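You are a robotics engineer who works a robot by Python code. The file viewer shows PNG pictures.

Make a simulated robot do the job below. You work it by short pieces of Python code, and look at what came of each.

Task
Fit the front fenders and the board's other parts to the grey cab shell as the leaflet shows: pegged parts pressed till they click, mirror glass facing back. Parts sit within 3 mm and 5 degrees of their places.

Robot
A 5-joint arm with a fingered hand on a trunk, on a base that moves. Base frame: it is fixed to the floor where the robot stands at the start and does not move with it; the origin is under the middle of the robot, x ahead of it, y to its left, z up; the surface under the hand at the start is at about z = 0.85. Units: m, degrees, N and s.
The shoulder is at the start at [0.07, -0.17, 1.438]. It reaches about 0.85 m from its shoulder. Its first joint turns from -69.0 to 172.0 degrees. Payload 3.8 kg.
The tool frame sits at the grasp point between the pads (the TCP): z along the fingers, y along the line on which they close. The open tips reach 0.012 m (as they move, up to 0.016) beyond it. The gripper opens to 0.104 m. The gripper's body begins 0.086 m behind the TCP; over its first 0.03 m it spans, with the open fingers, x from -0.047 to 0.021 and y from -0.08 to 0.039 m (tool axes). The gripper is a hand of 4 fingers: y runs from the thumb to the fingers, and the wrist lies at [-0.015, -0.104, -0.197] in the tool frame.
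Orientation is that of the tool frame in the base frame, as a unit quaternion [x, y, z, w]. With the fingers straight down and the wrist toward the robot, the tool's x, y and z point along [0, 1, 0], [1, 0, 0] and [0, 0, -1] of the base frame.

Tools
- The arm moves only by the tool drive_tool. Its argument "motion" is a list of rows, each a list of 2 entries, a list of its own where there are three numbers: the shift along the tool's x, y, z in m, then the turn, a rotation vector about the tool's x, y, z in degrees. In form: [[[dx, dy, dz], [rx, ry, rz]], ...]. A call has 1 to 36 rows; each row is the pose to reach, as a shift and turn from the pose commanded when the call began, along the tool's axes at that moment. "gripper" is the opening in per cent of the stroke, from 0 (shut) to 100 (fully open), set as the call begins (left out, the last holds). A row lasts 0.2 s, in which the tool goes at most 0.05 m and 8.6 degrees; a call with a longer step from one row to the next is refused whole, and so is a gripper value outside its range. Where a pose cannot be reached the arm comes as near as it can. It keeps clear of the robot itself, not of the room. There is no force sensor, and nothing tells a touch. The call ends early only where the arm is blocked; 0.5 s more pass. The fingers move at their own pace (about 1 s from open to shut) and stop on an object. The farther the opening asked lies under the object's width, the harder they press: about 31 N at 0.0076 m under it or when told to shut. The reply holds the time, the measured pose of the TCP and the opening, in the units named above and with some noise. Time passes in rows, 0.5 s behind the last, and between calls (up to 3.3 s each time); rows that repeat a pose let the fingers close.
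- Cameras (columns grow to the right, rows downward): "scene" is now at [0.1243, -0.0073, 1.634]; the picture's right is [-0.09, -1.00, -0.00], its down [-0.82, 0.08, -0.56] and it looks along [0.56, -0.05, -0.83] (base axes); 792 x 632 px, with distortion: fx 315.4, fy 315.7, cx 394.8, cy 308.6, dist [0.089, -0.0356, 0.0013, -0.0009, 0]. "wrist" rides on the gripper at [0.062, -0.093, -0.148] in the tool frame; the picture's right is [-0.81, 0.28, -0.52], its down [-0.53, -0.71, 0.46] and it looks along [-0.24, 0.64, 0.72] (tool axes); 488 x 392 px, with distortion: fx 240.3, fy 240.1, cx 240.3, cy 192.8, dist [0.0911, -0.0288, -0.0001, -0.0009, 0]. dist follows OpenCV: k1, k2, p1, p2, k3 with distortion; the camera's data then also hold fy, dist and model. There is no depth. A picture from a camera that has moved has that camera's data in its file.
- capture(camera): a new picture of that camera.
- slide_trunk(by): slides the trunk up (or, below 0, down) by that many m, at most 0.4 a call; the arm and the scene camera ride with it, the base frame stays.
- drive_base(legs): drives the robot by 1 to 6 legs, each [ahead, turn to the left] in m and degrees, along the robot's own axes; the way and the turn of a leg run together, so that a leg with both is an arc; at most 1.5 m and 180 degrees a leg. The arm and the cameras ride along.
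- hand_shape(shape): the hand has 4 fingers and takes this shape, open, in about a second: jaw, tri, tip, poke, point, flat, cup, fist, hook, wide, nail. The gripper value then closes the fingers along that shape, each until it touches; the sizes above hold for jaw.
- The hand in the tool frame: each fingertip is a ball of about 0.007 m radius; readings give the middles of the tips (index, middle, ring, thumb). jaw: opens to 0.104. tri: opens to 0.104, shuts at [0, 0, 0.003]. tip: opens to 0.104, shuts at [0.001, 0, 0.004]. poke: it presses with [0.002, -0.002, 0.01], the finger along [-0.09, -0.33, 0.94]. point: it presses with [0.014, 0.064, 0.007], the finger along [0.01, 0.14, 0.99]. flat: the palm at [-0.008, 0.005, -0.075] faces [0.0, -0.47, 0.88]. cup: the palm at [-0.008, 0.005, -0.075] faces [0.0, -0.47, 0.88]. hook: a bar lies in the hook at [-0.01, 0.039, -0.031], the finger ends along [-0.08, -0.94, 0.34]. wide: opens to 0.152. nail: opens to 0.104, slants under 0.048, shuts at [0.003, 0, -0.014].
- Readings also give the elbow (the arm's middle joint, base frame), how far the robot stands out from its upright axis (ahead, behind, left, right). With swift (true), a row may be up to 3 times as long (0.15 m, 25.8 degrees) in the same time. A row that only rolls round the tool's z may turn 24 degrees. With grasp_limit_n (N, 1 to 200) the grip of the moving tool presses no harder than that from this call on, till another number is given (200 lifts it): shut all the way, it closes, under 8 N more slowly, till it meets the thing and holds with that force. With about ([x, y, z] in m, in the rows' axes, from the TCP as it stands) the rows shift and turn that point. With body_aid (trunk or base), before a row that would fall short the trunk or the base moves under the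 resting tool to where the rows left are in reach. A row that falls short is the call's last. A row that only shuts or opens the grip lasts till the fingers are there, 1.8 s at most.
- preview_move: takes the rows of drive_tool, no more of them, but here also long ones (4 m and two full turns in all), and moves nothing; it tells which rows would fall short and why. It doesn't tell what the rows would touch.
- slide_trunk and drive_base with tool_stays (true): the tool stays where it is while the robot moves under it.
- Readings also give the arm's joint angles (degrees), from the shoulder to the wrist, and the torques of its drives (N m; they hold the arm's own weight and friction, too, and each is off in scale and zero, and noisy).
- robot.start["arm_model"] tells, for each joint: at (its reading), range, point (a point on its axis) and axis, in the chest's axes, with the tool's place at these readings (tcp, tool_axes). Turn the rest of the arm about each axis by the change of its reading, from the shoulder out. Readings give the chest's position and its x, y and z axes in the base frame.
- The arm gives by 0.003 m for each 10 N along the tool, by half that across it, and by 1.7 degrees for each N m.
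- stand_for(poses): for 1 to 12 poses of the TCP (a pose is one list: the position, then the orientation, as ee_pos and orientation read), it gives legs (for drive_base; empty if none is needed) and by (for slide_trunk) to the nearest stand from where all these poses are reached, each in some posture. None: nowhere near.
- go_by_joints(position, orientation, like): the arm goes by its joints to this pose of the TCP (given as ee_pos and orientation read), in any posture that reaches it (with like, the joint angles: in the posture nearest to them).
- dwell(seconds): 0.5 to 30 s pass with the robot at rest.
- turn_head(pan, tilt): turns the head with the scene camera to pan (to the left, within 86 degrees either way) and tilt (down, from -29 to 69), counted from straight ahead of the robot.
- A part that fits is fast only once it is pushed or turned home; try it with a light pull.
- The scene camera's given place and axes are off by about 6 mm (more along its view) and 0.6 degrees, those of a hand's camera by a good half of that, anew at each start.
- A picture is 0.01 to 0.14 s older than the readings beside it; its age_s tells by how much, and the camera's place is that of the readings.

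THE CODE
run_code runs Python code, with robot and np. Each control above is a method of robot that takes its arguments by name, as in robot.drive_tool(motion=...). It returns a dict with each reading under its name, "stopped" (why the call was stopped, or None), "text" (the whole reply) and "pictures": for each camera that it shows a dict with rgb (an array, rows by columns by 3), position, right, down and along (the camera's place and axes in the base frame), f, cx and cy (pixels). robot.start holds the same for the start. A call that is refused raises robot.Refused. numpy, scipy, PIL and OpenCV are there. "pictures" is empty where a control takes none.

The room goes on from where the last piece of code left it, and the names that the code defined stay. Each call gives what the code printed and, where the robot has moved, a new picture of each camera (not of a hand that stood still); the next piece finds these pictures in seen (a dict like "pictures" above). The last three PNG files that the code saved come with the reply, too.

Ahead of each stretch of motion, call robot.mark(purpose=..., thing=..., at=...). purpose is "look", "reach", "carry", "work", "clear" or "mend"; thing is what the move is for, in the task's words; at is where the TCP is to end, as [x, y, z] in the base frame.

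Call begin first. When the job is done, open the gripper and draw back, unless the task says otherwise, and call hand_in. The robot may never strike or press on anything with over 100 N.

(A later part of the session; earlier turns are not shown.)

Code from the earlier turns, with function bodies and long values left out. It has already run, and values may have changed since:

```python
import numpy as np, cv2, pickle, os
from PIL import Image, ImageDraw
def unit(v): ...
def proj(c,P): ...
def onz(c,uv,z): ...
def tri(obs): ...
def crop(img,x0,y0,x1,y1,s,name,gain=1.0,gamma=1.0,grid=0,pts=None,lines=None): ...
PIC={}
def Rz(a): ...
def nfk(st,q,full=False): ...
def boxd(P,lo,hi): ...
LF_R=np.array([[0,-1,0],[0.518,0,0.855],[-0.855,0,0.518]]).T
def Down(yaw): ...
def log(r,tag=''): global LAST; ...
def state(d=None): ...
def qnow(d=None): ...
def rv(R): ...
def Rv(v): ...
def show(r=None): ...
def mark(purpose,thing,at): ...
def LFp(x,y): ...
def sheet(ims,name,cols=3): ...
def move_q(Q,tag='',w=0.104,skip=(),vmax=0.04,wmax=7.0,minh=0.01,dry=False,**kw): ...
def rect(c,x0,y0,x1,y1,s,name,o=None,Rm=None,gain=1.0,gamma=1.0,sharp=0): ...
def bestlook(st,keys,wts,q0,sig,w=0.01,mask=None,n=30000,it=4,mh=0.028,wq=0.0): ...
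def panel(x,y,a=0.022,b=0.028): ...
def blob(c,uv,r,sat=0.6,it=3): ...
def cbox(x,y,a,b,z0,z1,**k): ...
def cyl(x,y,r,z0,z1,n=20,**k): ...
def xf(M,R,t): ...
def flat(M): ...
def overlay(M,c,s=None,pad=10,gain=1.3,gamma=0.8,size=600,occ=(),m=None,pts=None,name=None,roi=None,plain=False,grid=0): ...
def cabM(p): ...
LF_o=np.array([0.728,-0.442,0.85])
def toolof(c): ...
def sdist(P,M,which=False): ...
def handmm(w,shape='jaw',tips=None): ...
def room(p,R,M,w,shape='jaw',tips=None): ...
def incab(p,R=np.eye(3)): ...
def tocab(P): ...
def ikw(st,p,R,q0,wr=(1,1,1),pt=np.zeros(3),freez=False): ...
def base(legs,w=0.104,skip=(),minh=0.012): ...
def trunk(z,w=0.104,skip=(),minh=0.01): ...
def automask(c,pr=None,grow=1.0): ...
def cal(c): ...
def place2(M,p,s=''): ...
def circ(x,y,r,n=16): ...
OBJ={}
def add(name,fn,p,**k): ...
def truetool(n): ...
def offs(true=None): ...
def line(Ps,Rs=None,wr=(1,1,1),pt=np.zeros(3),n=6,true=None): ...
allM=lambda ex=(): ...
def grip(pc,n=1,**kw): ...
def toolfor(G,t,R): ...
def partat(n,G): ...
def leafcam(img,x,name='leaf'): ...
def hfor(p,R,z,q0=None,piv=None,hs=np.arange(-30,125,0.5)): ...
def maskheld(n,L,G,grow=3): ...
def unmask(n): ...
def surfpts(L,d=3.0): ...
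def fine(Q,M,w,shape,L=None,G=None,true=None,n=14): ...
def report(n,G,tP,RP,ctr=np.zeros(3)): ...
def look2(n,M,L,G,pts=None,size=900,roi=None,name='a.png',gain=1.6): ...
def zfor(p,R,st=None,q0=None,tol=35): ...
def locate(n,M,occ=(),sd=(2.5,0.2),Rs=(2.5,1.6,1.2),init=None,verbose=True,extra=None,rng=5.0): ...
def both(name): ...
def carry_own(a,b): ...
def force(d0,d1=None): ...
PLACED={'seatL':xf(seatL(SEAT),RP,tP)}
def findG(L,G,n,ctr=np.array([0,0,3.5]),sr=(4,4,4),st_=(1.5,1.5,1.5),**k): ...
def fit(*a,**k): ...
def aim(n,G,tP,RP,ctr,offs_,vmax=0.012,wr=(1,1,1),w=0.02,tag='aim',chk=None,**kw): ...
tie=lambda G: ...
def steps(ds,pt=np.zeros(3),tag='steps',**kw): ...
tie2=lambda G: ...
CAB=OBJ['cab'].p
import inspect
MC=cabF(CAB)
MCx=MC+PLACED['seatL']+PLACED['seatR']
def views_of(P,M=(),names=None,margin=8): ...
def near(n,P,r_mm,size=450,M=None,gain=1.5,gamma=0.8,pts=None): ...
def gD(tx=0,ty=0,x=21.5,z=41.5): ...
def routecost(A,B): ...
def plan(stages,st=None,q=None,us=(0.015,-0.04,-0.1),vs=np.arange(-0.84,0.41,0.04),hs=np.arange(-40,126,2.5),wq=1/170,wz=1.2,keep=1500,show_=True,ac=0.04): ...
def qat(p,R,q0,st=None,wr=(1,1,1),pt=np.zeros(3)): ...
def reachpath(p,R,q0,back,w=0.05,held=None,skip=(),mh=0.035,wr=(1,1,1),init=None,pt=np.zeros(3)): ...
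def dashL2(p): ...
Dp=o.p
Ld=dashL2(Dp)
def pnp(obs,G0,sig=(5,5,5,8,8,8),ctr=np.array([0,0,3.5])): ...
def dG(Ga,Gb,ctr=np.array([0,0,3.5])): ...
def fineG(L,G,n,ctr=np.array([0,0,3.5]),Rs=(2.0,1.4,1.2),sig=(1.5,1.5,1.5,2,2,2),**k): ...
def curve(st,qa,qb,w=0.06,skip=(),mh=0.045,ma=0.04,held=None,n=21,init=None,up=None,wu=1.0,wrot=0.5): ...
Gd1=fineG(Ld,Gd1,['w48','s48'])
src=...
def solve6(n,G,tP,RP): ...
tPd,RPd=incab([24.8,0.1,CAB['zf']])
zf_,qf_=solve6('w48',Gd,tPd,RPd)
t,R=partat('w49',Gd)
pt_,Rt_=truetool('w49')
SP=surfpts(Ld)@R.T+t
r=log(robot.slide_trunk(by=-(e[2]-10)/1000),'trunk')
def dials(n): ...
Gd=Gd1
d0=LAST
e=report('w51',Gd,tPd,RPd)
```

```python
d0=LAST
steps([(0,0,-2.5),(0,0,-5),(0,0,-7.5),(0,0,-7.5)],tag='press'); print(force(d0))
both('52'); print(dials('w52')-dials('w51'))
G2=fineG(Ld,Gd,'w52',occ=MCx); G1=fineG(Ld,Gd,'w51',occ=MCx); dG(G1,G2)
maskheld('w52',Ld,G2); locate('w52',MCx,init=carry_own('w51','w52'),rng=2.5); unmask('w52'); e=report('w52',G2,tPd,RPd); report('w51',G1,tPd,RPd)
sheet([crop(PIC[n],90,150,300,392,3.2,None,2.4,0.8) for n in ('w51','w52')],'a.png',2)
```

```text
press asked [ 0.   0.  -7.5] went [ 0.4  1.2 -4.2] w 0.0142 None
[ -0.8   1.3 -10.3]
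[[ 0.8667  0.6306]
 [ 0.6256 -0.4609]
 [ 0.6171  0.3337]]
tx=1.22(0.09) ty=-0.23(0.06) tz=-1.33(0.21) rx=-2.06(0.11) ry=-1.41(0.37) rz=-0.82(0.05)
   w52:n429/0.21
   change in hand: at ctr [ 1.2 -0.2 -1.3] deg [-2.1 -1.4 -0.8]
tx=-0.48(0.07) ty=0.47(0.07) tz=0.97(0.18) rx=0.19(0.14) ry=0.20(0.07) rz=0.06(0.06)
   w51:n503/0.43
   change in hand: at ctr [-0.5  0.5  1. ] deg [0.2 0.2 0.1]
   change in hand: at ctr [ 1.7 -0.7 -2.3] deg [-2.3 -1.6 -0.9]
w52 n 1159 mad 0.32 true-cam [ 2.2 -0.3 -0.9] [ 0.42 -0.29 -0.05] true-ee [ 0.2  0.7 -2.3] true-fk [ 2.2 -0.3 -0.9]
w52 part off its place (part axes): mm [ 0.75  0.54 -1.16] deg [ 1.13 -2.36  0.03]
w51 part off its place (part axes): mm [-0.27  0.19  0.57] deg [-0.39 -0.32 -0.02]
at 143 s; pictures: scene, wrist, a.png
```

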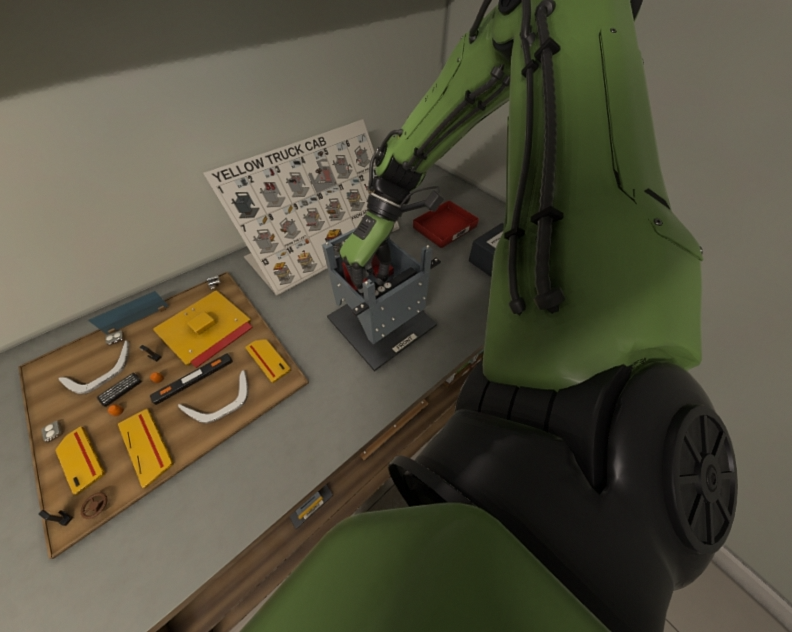

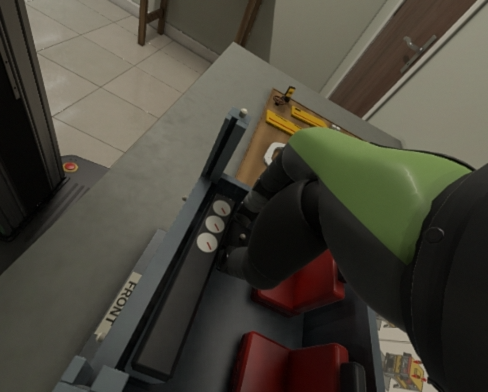

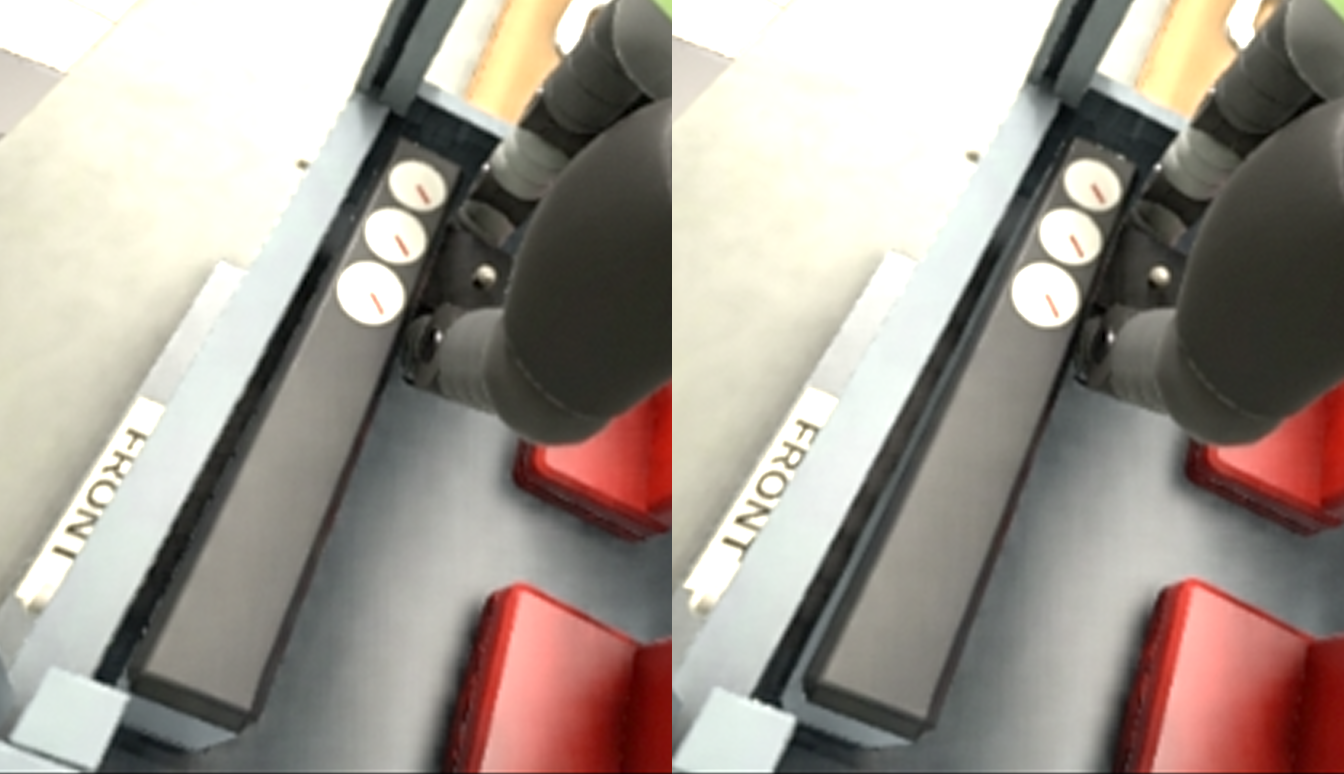

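```python
d1=LAST
steps([(0,0,3),(0,0,5.5)],tag='unload'); print(force(d0))
both('53'); locate('w53',MCx,init=carry_own('w52','w53'),rng=2.5,occ=xf(Ld,RPd,tPd))
def dialsC(n):
    c=cal(n); return np.array([tocab(onz(c,blob(c,proj(c,(tPd+RPd@[0,Dp['dy']+k*Dp['dd'],Dp['H']+0.6])/1000)[0],r)[0],(tPd[2]+Dp['H']+0.6)/1000)[0]*1000) for k,r in((-1,11.5),(1,8.5))])[:,:2]
for n in ('w51','w52','w53'): print(n,dialsC(n).ravel().round(2))
steps([(0,0,0),(0,0,0),(0,0,1.5),(0,0,3),(0,0,3.5)],tag='pull',gripper=0,grasp_limit_n=1.5); print(force(d0))
both('54'); locate('w54',MCx,init=carry_own('w53','w54'),rng=2.5,occ=xf(Ld,RPd,tPd)); print(dialsC('w54').ravel().round(2))
print((truetool('w54')[0]-truetool('w53')[0])*1000)
sheet([overlay(MCx+xf(Ld,RPd,tPd),n,roi=(90,150,300,392),size=780,gain=2.4) for n in ('w53','w54')],'a.png',2)
```

```text
unload asked [0.  0.  5.5] went [-0.5 -1.2  1.8] w 0.0141 None
[-2.7 -1.4 -0.1]
w53 n 1368 mad 0.31 true-cam [ 2.5  0.7 -2.2] [ 0.45 -0.38 -0.09] true-ee [ 0.6  1.  -3.2] true-fk [ 2.5  0.7 -2.2]
w51 [23.72 13.94 24.12 44.12]
w52 [24.76 12.84 24.68 42.97]
w53 [24.74 12.67 24.68 42.8 ]
pull asked [0.  0.  3.5] went [ 0.8 -0.2  2.7] w 0.0167 None
[-1.4  0.6  1.6]
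w54 n 1385 mad 0.25 true-cam [ 1.1  1.  -1.8] [ 0.48 -0.27 -0.09] true-ee [ 2.4  0.6 -1.7] true-fk [ 1.1  1.  -1.8]
[24.76 12.69 24.71 42.88]
[-0.6495  0.0964  3.1285]
at 145 s; pictures: scene, wrist, a.png
```

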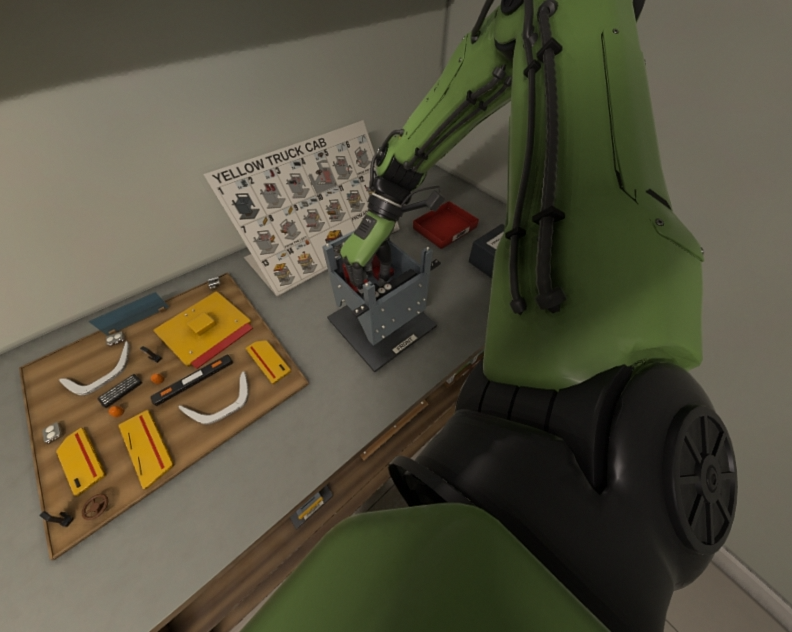

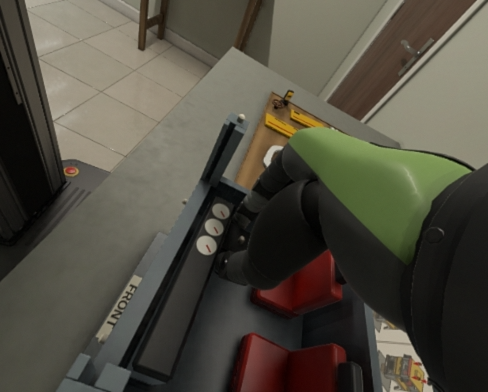

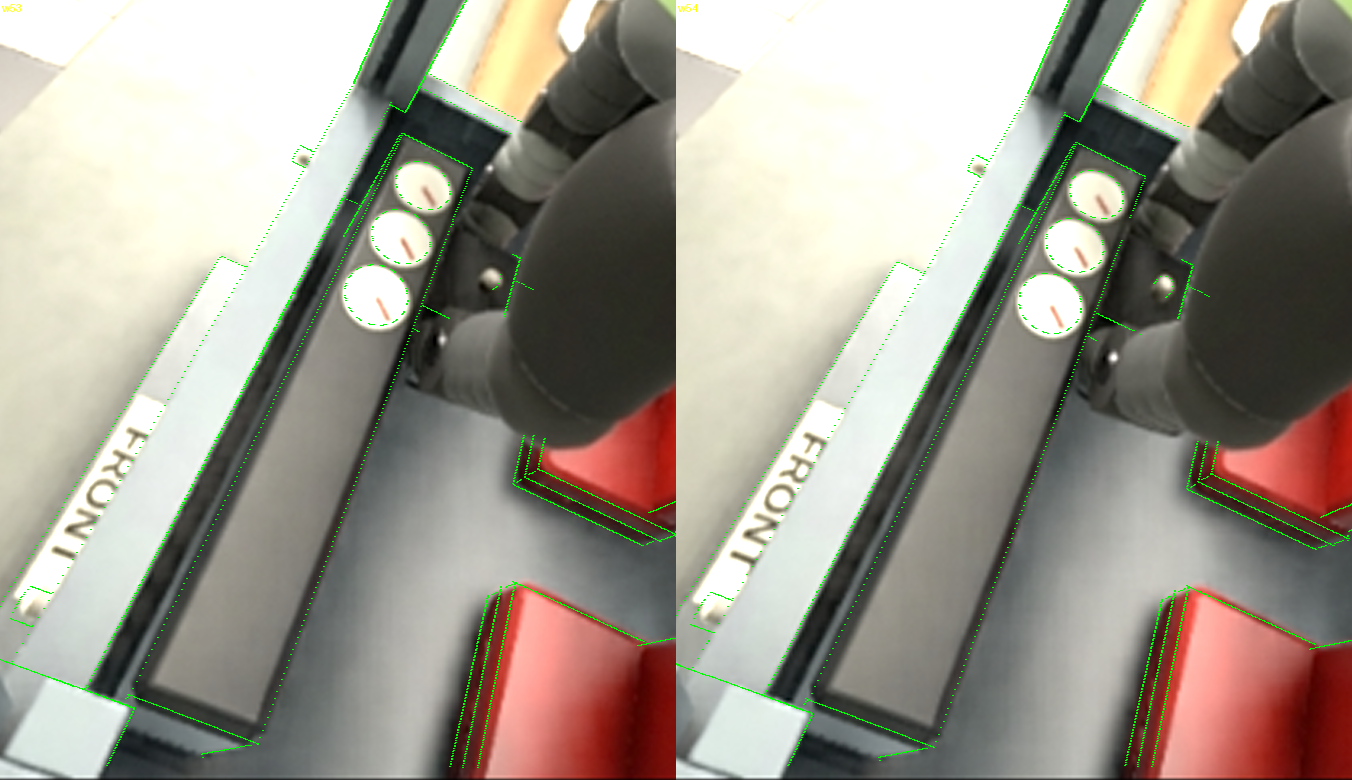

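```python
tPd,RPd=incab([24.75,-0.1,CAB['zf']-0.3]); PLACED['dash']=xf(Ld,RPd,tPd); MCx=MC+sum(PLACED.values(),[]); OBJ['dash'].skip|=set(); 
Pw=np.array([500,-15,860.]); vs=views_of(Pw); print(vs[:8])
sheet([near(v[1],Pw,28,450,gain=2) for v in vs[:6]],'a.png',3)
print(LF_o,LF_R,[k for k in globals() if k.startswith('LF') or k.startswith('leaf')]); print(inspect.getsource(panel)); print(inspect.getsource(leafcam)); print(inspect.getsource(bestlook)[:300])
```

```text
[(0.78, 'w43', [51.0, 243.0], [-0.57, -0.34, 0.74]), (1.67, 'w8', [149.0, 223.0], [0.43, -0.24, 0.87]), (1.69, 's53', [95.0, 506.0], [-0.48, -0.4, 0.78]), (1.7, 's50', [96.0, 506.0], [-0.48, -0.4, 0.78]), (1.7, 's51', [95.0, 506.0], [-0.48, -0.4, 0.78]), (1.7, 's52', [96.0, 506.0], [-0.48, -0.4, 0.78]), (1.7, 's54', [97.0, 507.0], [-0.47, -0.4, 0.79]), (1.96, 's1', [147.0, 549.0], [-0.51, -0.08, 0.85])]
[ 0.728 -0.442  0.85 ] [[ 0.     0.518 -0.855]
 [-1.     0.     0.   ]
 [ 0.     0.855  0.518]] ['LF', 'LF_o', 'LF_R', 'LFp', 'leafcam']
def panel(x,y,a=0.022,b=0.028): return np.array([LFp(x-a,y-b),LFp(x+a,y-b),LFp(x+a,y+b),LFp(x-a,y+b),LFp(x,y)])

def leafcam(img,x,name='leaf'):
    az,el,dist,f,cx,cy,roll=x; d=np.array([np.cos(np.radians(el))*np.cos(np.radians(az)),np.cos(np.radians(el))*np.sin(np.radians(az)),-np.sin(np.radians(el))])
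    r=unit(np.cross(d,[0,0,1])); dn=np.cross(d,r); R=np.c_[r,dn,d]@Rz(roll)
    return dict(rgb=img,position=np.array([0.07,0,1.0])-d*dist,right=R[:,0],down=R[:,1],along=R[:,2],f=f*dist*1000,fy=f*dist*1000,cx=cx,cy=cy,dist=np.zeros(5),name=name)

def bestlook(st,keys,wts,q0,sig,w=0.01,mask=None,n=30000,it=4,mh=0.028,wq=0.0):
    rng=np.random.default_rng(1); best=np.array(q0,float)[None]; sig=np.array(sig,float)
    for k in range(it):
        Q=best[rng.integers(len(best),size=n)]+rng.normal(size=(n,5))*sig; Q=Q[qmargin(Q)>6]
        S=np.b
at 145 s; pictures: a.png
```

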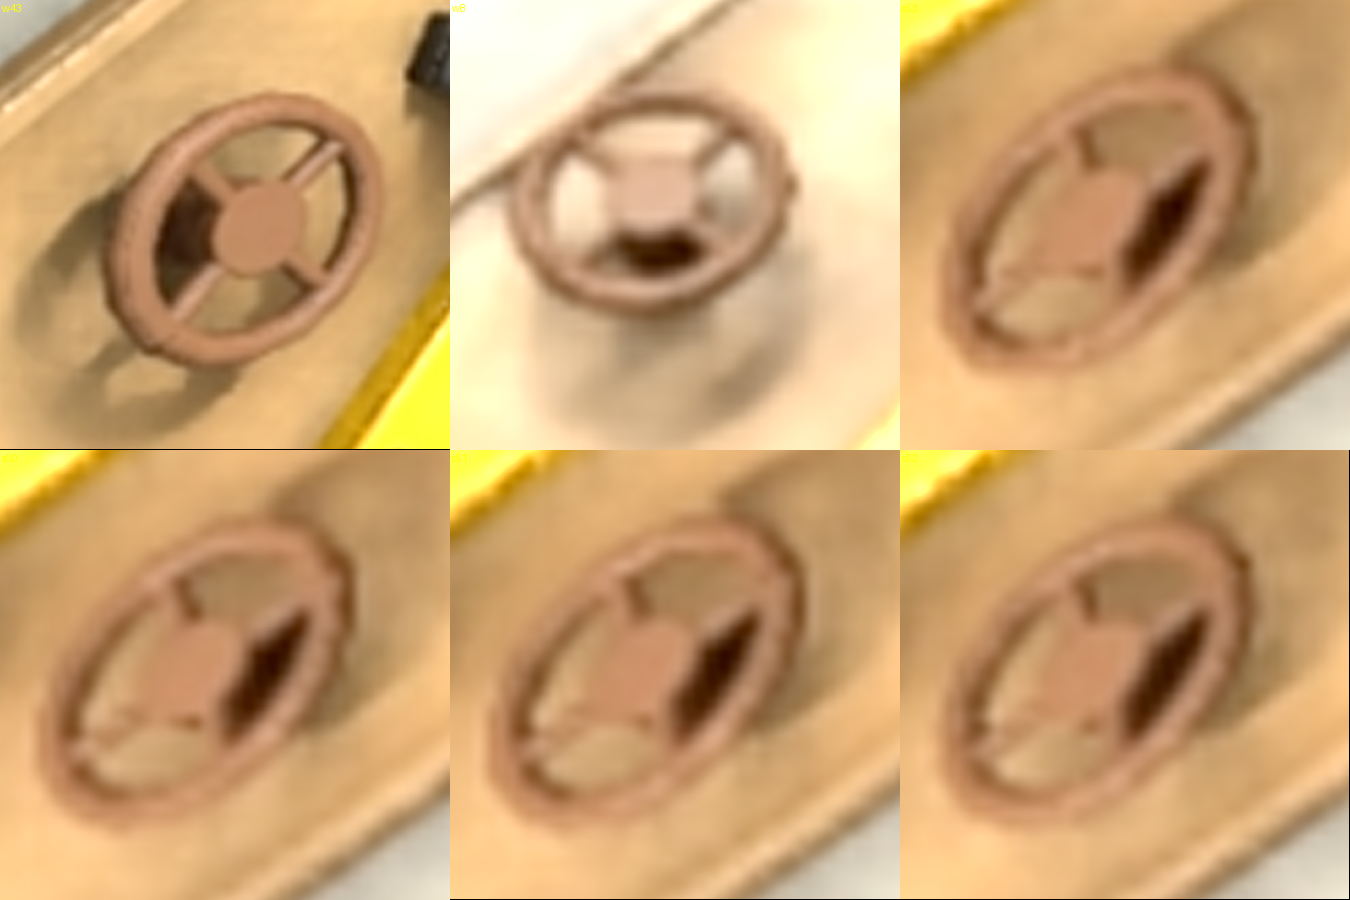

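```python
im=rect(cal('s43'),-0.01,0,0.44,0.32,2500,None,gain=1.2); d=ImageDraw.Draw(im)
for x in np.arange(0,0.44,0.05): d.text(((x+0.01)*2500,0),'%.2f'%x,fill=(255,0,0))
for y in np.arange(0,0.32,0.05): d.text((0,(0.32-y)*2500),'%.2f'%y,fill=(255,0,0))
im.save('a.png')
def leafviews(x,y):
    P=LFp(x,y)*1000; vs=views_of(P,MC); return sorted([(round(v[0]/max(0.05,np.dot(v[3],LF_R[:,2]))**0.5,2),v[1]) for v in vs])
print(leafviews(0.25,0.235)[:8]); print(leafviews(0.34,0.04)[:8])
sheet([rect(cal(n),0.21,0.185,0.295,0.28,5500,None,gain=1.2) for _,n in leafviews(0.25,0.235)[:3]]+[rect(cal(n),0.29,0.0,0.385,0.095,5000,None,gain=1.2) for _,n in leafviews(0.34,0.04)[:3]],'b.png',3)
```

```text
[(np.float64(1.08), 'w5'), (np.float64(1.72), 'w34'), (np.float64(2.32), 'w0'), (np.float64(2.32), 'w1'), (np.float64(2.41), 's43'), (np.float64(2.41), 's44'), (np.float64(2.41), 's45'), (np.float64(2.41), 's46')]
[(np.float64(1.27), 'w5'), (np.float64(2.7), 's43'), (np.float64(2.71), 's44'), (np.float64(2.71), 's45'), (np.float64(2.71), 's46'), (np.float64(2.71), 's47'), (np.float64(3.21), 's35'), (np.float64(3.21), 's36')]
at 145 s; pictures: a.png, b.png
```

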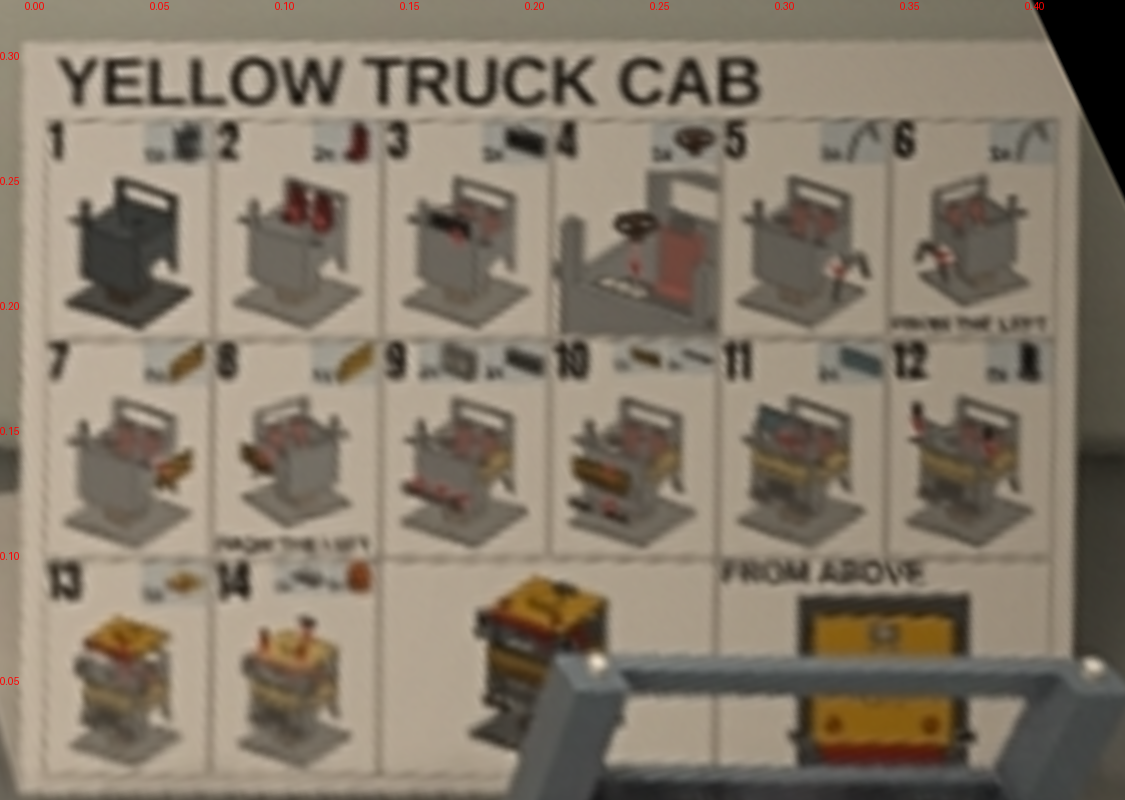

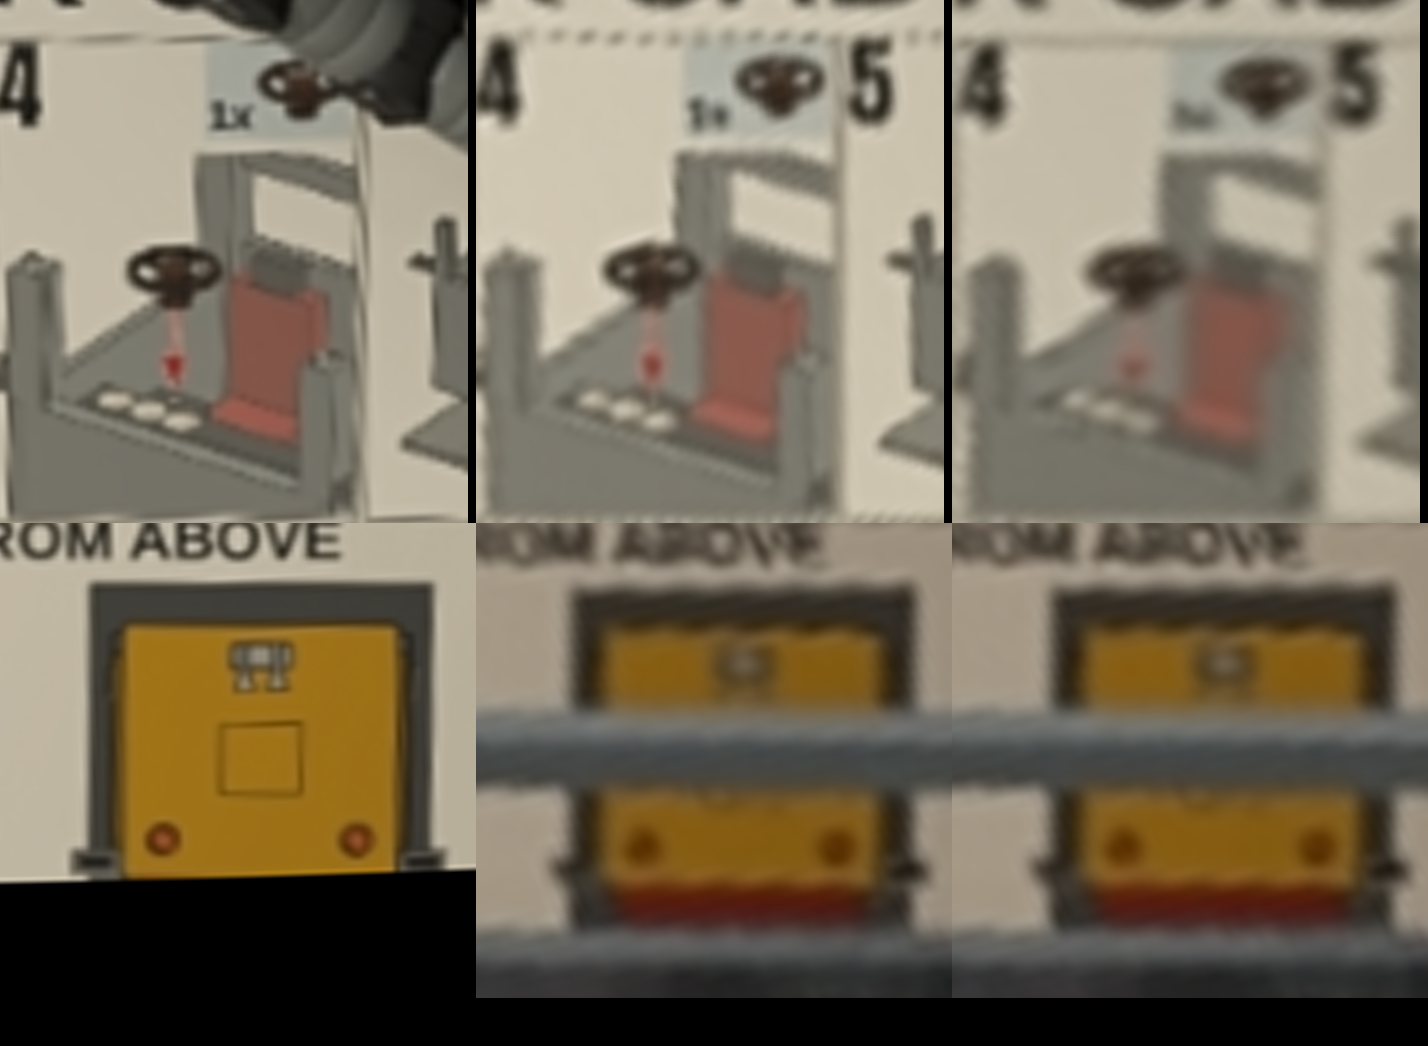

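```python
src='''
def tube(a,b,r,k=0.75):
    a=np.array(a,float); b=np.array(b,float); z=unit(b-a); x=unit(np.cross([0,0,1.] if abs(z[2])<0.9 else [0,1.,0],z)); R=np.c_[x,np.cross(z,x),z]; Ln=np.linalg.norm(b-a)
    p=cbox(0,0,2*r,2*r,0,Ln,R=R,t=a,rho=r,smooth=100)
    for q in ('A','B','N1','N2'): p[q]=p[q][8:]
    p['poly']=p['poly']*k; p['tube']=True; return p
def maskheld(n,L,G,grow=3):
    c=PIC[n]; t,R=partat('w'+n[1:],G); m=np.zeros(c['mask'].shape,np.uint8); automask(c,toolof(PIC['w'+n[1:]]))
    for p in xf(L,R,t):
        if p.get('decal'): continue
        k=len(p['poly']); V=np.r_[np.c_[p['poly'],np.full(k,p['z'][1])],np.c_[p['poly'],np.full(k,p['z'][0])]]@p['R'].T+p['t']; uv=proj(cal(c),V/1000)
        cv2.fillPoly(m,[np.round(uv[:k]).astype(np.int32)],1); cv2.fillPoly(m,[np.round(uv[k:2*k]).astype(np.int32)],1)
        for i in range(k): cv2.fillConvexPoly(m,np.round(uv[[i,(i+1)%k,k+(i+1)%k,k+i]]).astype(np.int32),1)
    c['mask']=c['mask']|(cv2.dilate(m,np.ones((2*grow+1,2*grow+1),np.uint8))>0)
def wheelL(p):
    P=np.c_[circ(0,0,p['R'],16),np.full(16,p['zc'])]
    M=[cyl(0,0,p['rh'],0,p['H'],n=16,rho=0.2)]+[tube(P[i],P[(i+1)%16],p['r']) for i in range(16)]
    for a in (0,90,180,270): e=Rz(a)[:,0]; M.append(tube(e*(p['rh']+0.6)+[0,0,p['zc']],e*(p['R']-p['r']-0.6)+[0,0,p['zc']],p['rs']))
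    return M
'''
open('/workdir/lib26.py','w').write(src); exec(src)
def pix(n,P,r_mm,xy,size=450):
    c=cal(n); uv=proj(c,np.asarray(P)/1000)[0]; d=(np.asarray(P)/1000-c['position'])@c['along']; r=r_mm/1000/d*c['f']*1.15
    return uv-r+np.array(xy,float)*2*r/size
locate('s53',allM(('cab','dash'))+MCx,sd=(1.5,0.2),rng=0,verbose=False)
ob=[(cal('w43'),pix('w43',Pw,28,(259,228))),(cal('w8'),pix('w8',Pw,28,(208,193)))]
Pc,res=tri(ob); print(Pc*1000,res)
sp=onz(cal('w43'),[pix('w43',Pw,28,q) for q in ((335,145),(172,312),(195,170),(325,290))],Pc[2]-0.002)*1000; print(np.degrees(np.arctan2(*(sp[0]-sp[1])[[1,0]])),np.degrees(np.arctan2(*(sp[3]-sp[2])[[1,0]])))
yw=np.degrees(np.arctan2(*(sp[3]-sp[2])[[1,0]]))
pw=dict(u=Pc[0]*1000,v=Pc[1]*1000,yaw=yw,z=852.2,R=16.5,r=2.5,rh=6,H=Pc[2]*1000-852.2,zc=Pc[2]*1000-852.2-2.5,rs=1.5)
fw=lambda p:place2(wheelL(p),p)
pw=fit(fw,pw,{k:2 for k in pw if k!='z'},['w43','w8','s53','s1'],Rs=(3,2,1.5,1.2),step=1.0)
sheet([near(n,Pw,28,450,M=fw(pw),gain=1.8) for n in ('w43','w8','s53')],'a.png',3)
```

```text
[498.3073 -15.5131 867.4669] [array([ 0.4 , -0.34]), array([-0.12,  0.16])]
90.47219321863601 2.2315975774252226
u=497.93(0.11) v=-15.98(0.08) yaw=2.75(0.46) R=16.00(0.04) r=2.35(0.03) rh=6.39(0.10) H=16.26(0.22) zc=15.06(0.14) rs=0.61(0.07)
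   w43:n217/0.31 w8:n74/0.36 s53:n83/0.59 s1:n82/0.61
at 145 s; pictures: a.png
```

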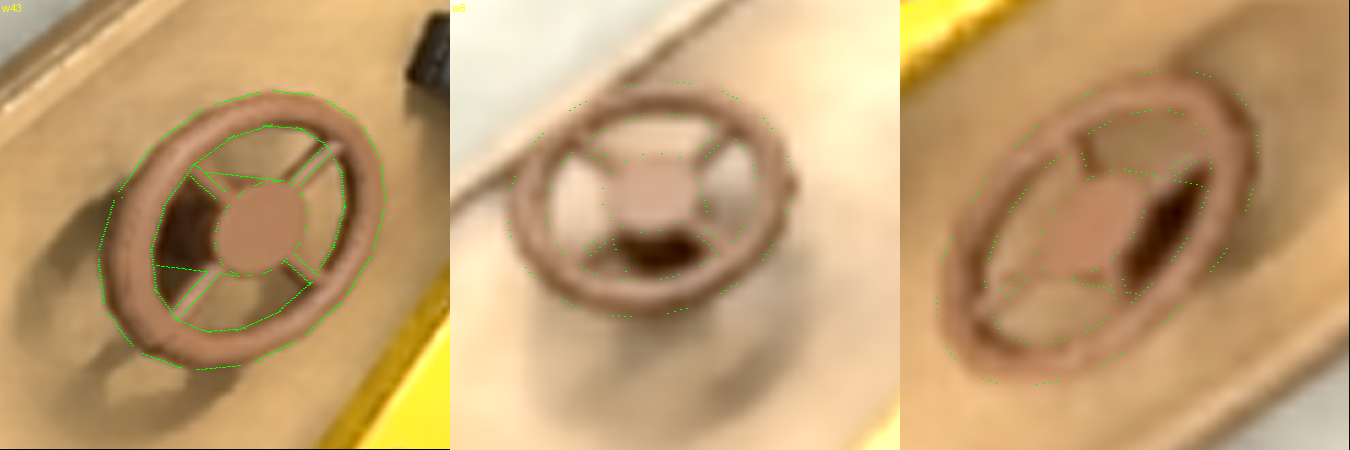

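```python
pw.update(rs=1.3,H=16.0,zc=14.6); add('wheel',fw,pw); OBJ['wheel'].sig.update(z=0.1,rs=0.2,u=2,v=2)
dashOb=OBJ.pop('dash')
Lw=wheelL(pw); tW,RW=np.array([pw['u'],pw['v'],pw['z']]),Rz(pw['yaw']); tPw,RPw=tPd+RPd@[Dp['px'],Dp['by'],Dp['b1']],RPd
def gW(yaw,dz=1.3,tx=0,ty=0):
    Rt=Down(yaw)@Rv([tx,ty,0]); pt=np.array([0,0,pw['zc']+dz])-Rt@[-1.3,-0.3,2.8]; return (-Rt.T@pt,Rt.T)
for y in (0,15,30,45,60,75,90,105):
    p,R=toolfor(gW(y),tPw,RPw); r1=room(p*1000,R,MCx,35,'tri'); r2=room(p*1000,R,MCx,44,'tri'); print(y,r1,min(r2.values()))
for y in (45,60,75,90):
  for k in (0,-90):
    try:
        pk_=toolfor(gW(y+k),tW,RW); pl_=toolfor(gW(y),tPw,RPw)
        S=plan([dict(poses=[(*pk_,0,'pick %d'%(y+k))],ws=0.15,zmax=1.4),dict(poses=[(*pl_,0,'place %d'%y)],ws=0.2,zmax=1.42)])
    except AssertionError: print(y,k,'none')
```

```text
0 {'index': 17.0, 'middle': 14.9, 'ring': 34.5, 'thumb': 0.7, 'palm': 46.3, 'wrist': 63.3, 'cam': 96.0} 0.7
15 {'index': 15.1, 'middle': 14.0, 'ring': 26.8, 'thumb': 0.7, 'palm': 46.2, 'wrist': 69.9, 'cam': 100.0} 0.7
30 {'index': 12.3, 'middle': 16.2, 'ring': 23.0, 'thumb': 0.7, 'palm': 45.4, 'wrist': 67.2, 'cam': 105.8} 0.7
45 {'index': 8.4, 'middle': 13.8, 'ring': 22.4, 'thumb': 0.7, 'palm': 43.2, 'wrist': 62.3, 'cam': 104.0} 0.7
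60 {'index': 6.0, 'middle': 7.7, 'ring': 24.3, 'thumb': 0.7, 'palm': 39.3, 'wrist': 61.5, 'cam': 95.3} 0.7
75 {'index': 5.3, 'middle': 4.5, 'ring': 30.4, 'thumb': 2.5, 'palm': 34.7, 'wrist': 64.5, 'cam': 90.5} 1.4
90 {'index': 2.6, 'middle': 2.6, 'ring': 31.9, 'thumb': 7.2, 'palm': 30.8, 'wrist': 70.9, 'cam': 83.4} 0.5
105 {'index': 0.0, 'middle': 2.0, 'ring': 31.3, 'thumb': 13.0, 'palm': 28.0, 'wrist': 70.7, 'cam': 80.7} -0.1
cost 3.96
  pick 45        u -0.100 v -0.20 h  52 z 1.213 q [-56. 135. 108. -22. 139.] sens [-0.2 -0.5  1.5] arm 0.095 [[0.0, -38.35], [-0.14, 0.0], [0.0, 85.41]]
  place 45       u -0.100 v -0.20 h   5 z 1.252 q [-41. 128.  84.  35.  98.] sens [-2.7 -0.2  1.1] arm 0.098 [[0.0, -47.5]]
cost 4.77
  pick -45       u -0.040 v -0.28 h  80 z 1.385 q [   3.   33.   84. -105.  115.] sens [ 0.7 -1.4  0.9] arm 0.103 [[0.0, -3.37], [-0.06, 0.0], [0.0, 77.93]]
  place 45       u -0.100 v -0.72 h  50 z 1.386 q [-57. 137. 115. -30. 141.] sens [-0.1 -0.4  1.4] arm 0.098 [[0.0, 2.23], [-0.44, 0.0], [0.0, -32.23]]
cost 3.33
  pick 60        u -0.100 v -0.32 h  60 z 1.158 q [-51. 139.  98.  -6. 137.] sens [-0.4 -0.9  1.2] arm 0.092 [[0.0, 13.89], [-0.13, 0.0], [0.0, 40.67]]
  place 60       u -0.100 v -0.32 h  10 z 1.231 q [-36. 132.  95.  33.  96.] sens [-2.3 -1.1  0.8] arm 0.098 [[0.0, -50.0]]
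cost 4.50
  pick -30       u 0.015 v -0.28 h  85 z 1.396 q [ -10.   34.   97. -102.  114.] sens [ 1.3 -1.1  1.1] arm 0.108 [[0.0, 79.56]]
  place 60       u -0.040 v -0.84 h  65 z 1.393 q [-56. 131. 117. -32. 136.] sens [ 0.1 -0.6  1.7] arm 0.098 [[0.0, -0.61], [-0.56, 0.0], [0.0, -19.39]]
cost 3.36
  pick 75        u -0.100 v -0.28 h  55 z 1.082 q [-40. 138.  98.  13. 121.] sens [-0.6 -1.7  1. ] arm 0.092 [[0.0, -4.41], [-0.12, 0.0], [0.0, 53.96]]
  place 75       u -0.100 v -0.28 h  10 z 1.054 q [-26. 138.  71.  73.  93.] sens [-2.  -0.6 -0.4] arm 0.098 [[0.0, -45.0]]
cost 4.60
  pick -15       u 0.015 v -0.28 h  82 z 1.356 q [ -13.   37.  108. -100.  102.] sens [ 1.6 -1.2  1.3] arm 0.104 [[0.0, 77.06]]
  place 75       u -0.040 v -0.84 h  62 z 1.352 q [-48. 129. 116. -17. 120.] sens [ 0.1 -1.7  1.9] arm 0.098 [[0.0, 1.89], [-0.56, 0.0], [0.0, -21.89]]
cost 3.22
  pick 90        u -0.100 v -0.32 h  60 z 1.039 q [-37. 136.  88.  30. 112.] sens [-0.8 -2.   0.7] arm 0.092 [[0.0, 13.89], [-0.13, 0.0], [0.0, 40.67]]
  place 90       u -0.100 v -0.32 h  15 z 1.023 q [-24. 139.  67.  84.  87.] sens [-1.8 -0.7 -0.6] arm 0.097 [[0.0, -45.0]]
cost 4.54
  pick 0         u 0.015 v -0.28 h  80 z 1.345 q [-16.  39. 112. -92.  90.] sens [ 1.7 -1.   1.3] arm 0.098 [[0.0, 74.56]]
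  place 90       u 0.020 v -0.28 h   5 z 1.346 q [-50. 128.  99.  41.  57.] sens [-2.6 -1.2  1.7] arm 0.098 [[0.0, -75.0]]
at 145 s; pictures: none, as the robot has not moved
```

```python
for y in (60,70,80,90):
    try:
        pk_=toolfor(gW(y),tW,RW); pl_=toolfor(gW(y),tPw,RPw)
        S=plan([dict(poses=[(*pk_,0,'pick %d'%(y))],ws=0.15,zmax=1.4),dict(poses=[(*pl_,0,'place %d'%y)],ws=0.2,zmax=1.42)],vs=np.array([-5.]))
    except AssertionError: print(y,'none')
```

```text
cost 3.44
  pick 60        u 0.020 v -0.28 h  60 z 1.190 q [-51. 139. 125. -33. 137.] sens [ 0.3 -0.8  1.5] arm 0.092 [[0.0, 54.56]]
  place 60       u 0.020 v -0.28 h  -2 z 1.256 q [-34. 133. 111.  25.  88.] sens [-2.6 -1.5  1. ] arm 0.098 [[0.0, -62.5]]
cost 3.44
  pick 70        u 0.020 v -0.28 h  60 z 1.174 q [-46. 133. 124. -23. 124.] sens [ 0.4 -1.6  1.8] arm 0.092 [[0.0, 54.56]]
  place 70       u 0.020 v -0.28 h  -2 z 1.210 q [-30. 136. 107.  39.  84.] sens [-2.5 -1.4  0.4] arm 0.098 [[0.0, -62.5]]
cost 3.42
  pick 80        u 0.020 v -0.28 h  60 z 1.165 q [-44. 130. 121. -14. 113.] sens [ 0.4 -2.2  1.9] arm 0.092 [[0.0, 54.56]]
  place 80       u 0.020 v -0.28 h   0 z 1.265 q [-38. 133. 104.  41.  72.] sens [-2.5 -1.3  0.9] arm 0.098 [[0.0, -60.0]]
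cost 3.36
  pick 90        u 0.020 v -0.28 h  60 z 1.155 q [-42. 129. 118.  -3. 104.] sens [ 0.2 -2.7  1.9] arm 0.092 [[0.0, 54.56]]
  place 90       u 0.020 v -0.28 h   0 z 1.228 q [-36. 137. 100.  52.  67.] sens [-2.3 -1.3  0.4] arm 0.098 [[0.0, -60.0]]
at 145 s; pictures: none, as the robot has not moved
```

```python
yw_=80; Gw0=gW(yw_); pk,Rk=toolfor(Gw0,tW,RW)
tr=truetool('w54'); mark('clear','dashboard',tr[0]+[0,0,0.09])
Q=line([tr[0]+[0,0,0.012],tr[0]+[0.003,-0.003,0.04],tr[0]+[0.012,-0.008,0.092]],true=tr,n=3); fine(Q,MCx,25,'tip',true=tr)
grip(25,grasp_limit_n=200)
move_q(Q,'up',w=0.025,skip=('cab',),vmax=0.03); both('55'); locate('w55',MCx,init=carry_own('w54','w55'))
print(dialsC('w55').ravel().round(2))
mark('reach','steering wheel',pk)
log(robot.hand_shape(shape='tri'),'shape'); show()
hh=hfor(pk,Rk,1.165,[-44,130,121,-14,113]); print(hh)
base([[0,hh[0][0]-state()[2]]],w=0.104,minh=0.005); zz=zfor(pk,Rk,q0=hh[0][1]); print(zz)
trunk(zz[0]); both('56'); locate('w56',allM(('cab',)))
sheet([overlay(MCx,'w55',size=700,gain=1.8,roi=(0,60,330,392)),overlay(allM(('cab',)),'w56',size=800,gain=1.5,roi=(0,0,488,392))],'a.png',2)
```

```text
orientation left over (tool axes) [-3.54  3.16 -1.51]
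room {'index': 0.8, 'middle': 8.3, 'ring': 10.1, 'thumb': -0.7, 'palm': 22.1, 'wrist': 45.4, 'cam': 66.1}
grip None 0.027 [[-0.0003, 0.0188, 0.0041], [-0.0082, -0.0039, -0.0494], [-0.0255, -0.0074, -0.0562], [0.0004, -0.0212, 0.0036]]
5 rows {'hand': 0.156, 'at': 0.0, 'arm': 0.072, 'self': 0.254, 'qm': 15.1} every row is in reach
t 148.3 stop None | st [ 0.0194 -0.2785  5.4474  1.2829] q [-39.6 132.2  85.1  73.4  73.4] 
  tcp [ 0.4792 -0.5686  1.1123] y [-0.0011  0.995   0.1003] z [-0.2242  0.0975 -0.9696] w 0.0265 tip
w55 n 1697 mad 0.38 true-cam [ 2.   0.9 -1.1] [ 0.27 -0.05  0.02] true-ee [ 1.4  0.2 -1.9] true-fk [ 2.   0.9 -1.1]
[24.87 14.15 24.94 42.61]
t 149.2 stop None | st [ 0.0194 -0.2784  5.4421  1.2829] q [-39.6 132.1  85.2  73.4  73.4] 
  tcp [ 0.4787 -0.5688  1.1126] y [-0.001   0.9949  0.1006] z [-0.2262  0.0977 -0.9692] w 0.0942 tri
[(np.float64(60.0856065919626), array([-43.6361, 130.025 , 121.0388, -13.4114, 112.941 ]))]
{'hand': 0.003, 'arm': 0.111, 'umax': 0.019, 'end': array([ 0.0194, -0.2784, 60.0856,  1.2829])}
Traceback (most recent call last):
  File "code127", line 10, in <module>
    base([[0,hh[0][0]-state()[2]]],w=0.104,minh=0.005); zz=zfor(pk,Rk,q0=hh[0][1]); print(zz)
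    ~~~~^^^^^^^^^^^^^^^^^^^^^^^^^^^^^^^^^^^^^^^^^^^^^^
AssertionError
at 149 s; pictures: scene, wrist
```

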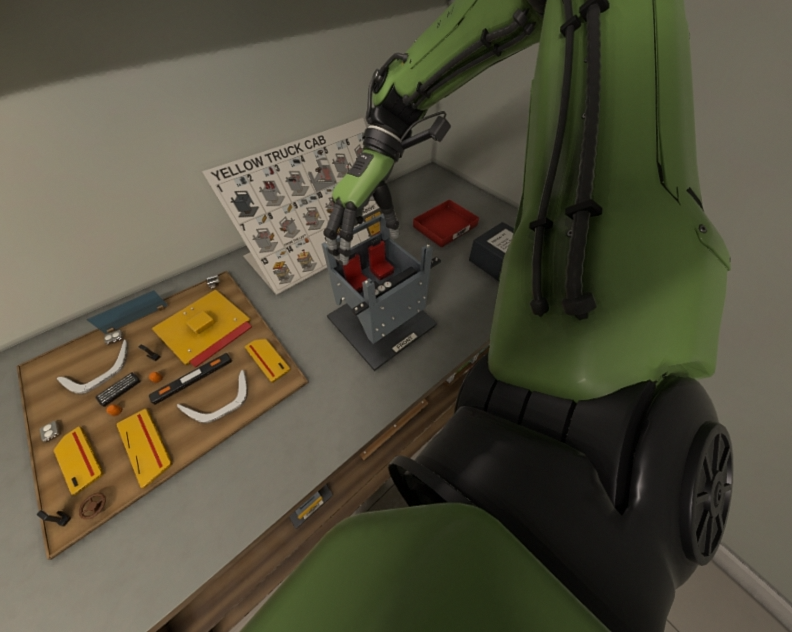

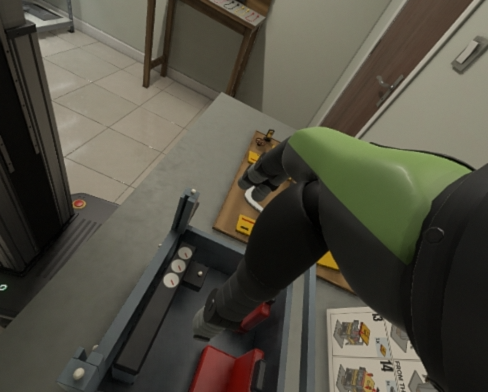

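```python
src='''
def finesweep(legs,M,w,shape,L=None,G=None,dz=0,st=None,q=None):
    st=np.array(state() if st is None else st,float); q=qnow() if q is None else q; S=[st.copy()]; SP=None if L is None else surfpts(L,4)@G[1].T+G[0]; out={}
    for a,t in legs:
        n=int(max(abs(a)/0.008,abs(t)/0.8))+1
        for i in range(n):
            h=np.radians(st[2]+t/2/n); st[0]+=a/n*np.cos(h); st[1]+=a/n*np.sin(h); st[2]+=t/n; S.append(st.copy())
    n=int(abs(dz)/0.008)
    for i in range(n): st[3]+=dz/n; S.append(st.copy())
    lo,hi=flat(M)[0].min(0),flat(M)[0].max(0); H=handmm(w,shape)[0]
    for s in S:
        p,R=nfk(s,q); p=p*1000; P=p+H[:,:3]@R.T; d=boxd(P,lo,hi)-H[:,3]; k=d<40
        if k.any(): out['hand']=min(out.get('hand',99),round(float((sdist(P[k],M)-H[k,3]).min()),1))
        if SP is not None:
            P=p+SP@R.T; k=boxd(P,lo,hi)<40
            if k.any(): out['part']=min(out.get('part',99),round(float(sdist(P[k],M).min()),1))
    print('fine sweep',out); return min(list(out.values())+[99])
'''
open('/workdir/lib27.py','w').write(src); exec(src)
legs=[[0,hh[0][0]-state()[2]]]; assert finesweep(legs,MCx,95,'tri')>8
base(legs,w=0.095,skip=('cab',)); zz=zfor(pk,Rk,q0=hh[0][1]); print(zz)
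trunk(zz[0]); both('56'); locate('w56',allM(('cab',)))
sheet([overlay(MCx,'w55',size=700,gain=1.8,roi=(0,60,330,392)),overlay(allM(('cab',)),'w56',size=800,gain=1.5,roi=(0,0,488,392))],'a.png',2)
```

```text
fine sweep {'hand': 12.4}
{'hand': 0.164, 'arm': 0.111, 'umax': 0.019, 'end': array([ 0.0194, -0.2784, 60.0856,  1.2829])}
base None [ 0.0198 -0.2786 60.6586  1.2829]
(np.float64(1.1711159317895805), array([-44.3089, 128.7939, 120.9446, -14.0598, 112.0686]), np.float64(-2.029275218864919))
trunk None [ 0.0194 -0.2774 60.617   1.1715]
w56 n 704 mad 0.21 true-cam [ 1.5  3.6 -0.2] [-0.34  0.01  0.04] true-ee [ 1.   3.1 -0.4] true-fk [ 1.5  3.6 -0.2]
at 154 s; pictures: scene, wrist, a.png
```

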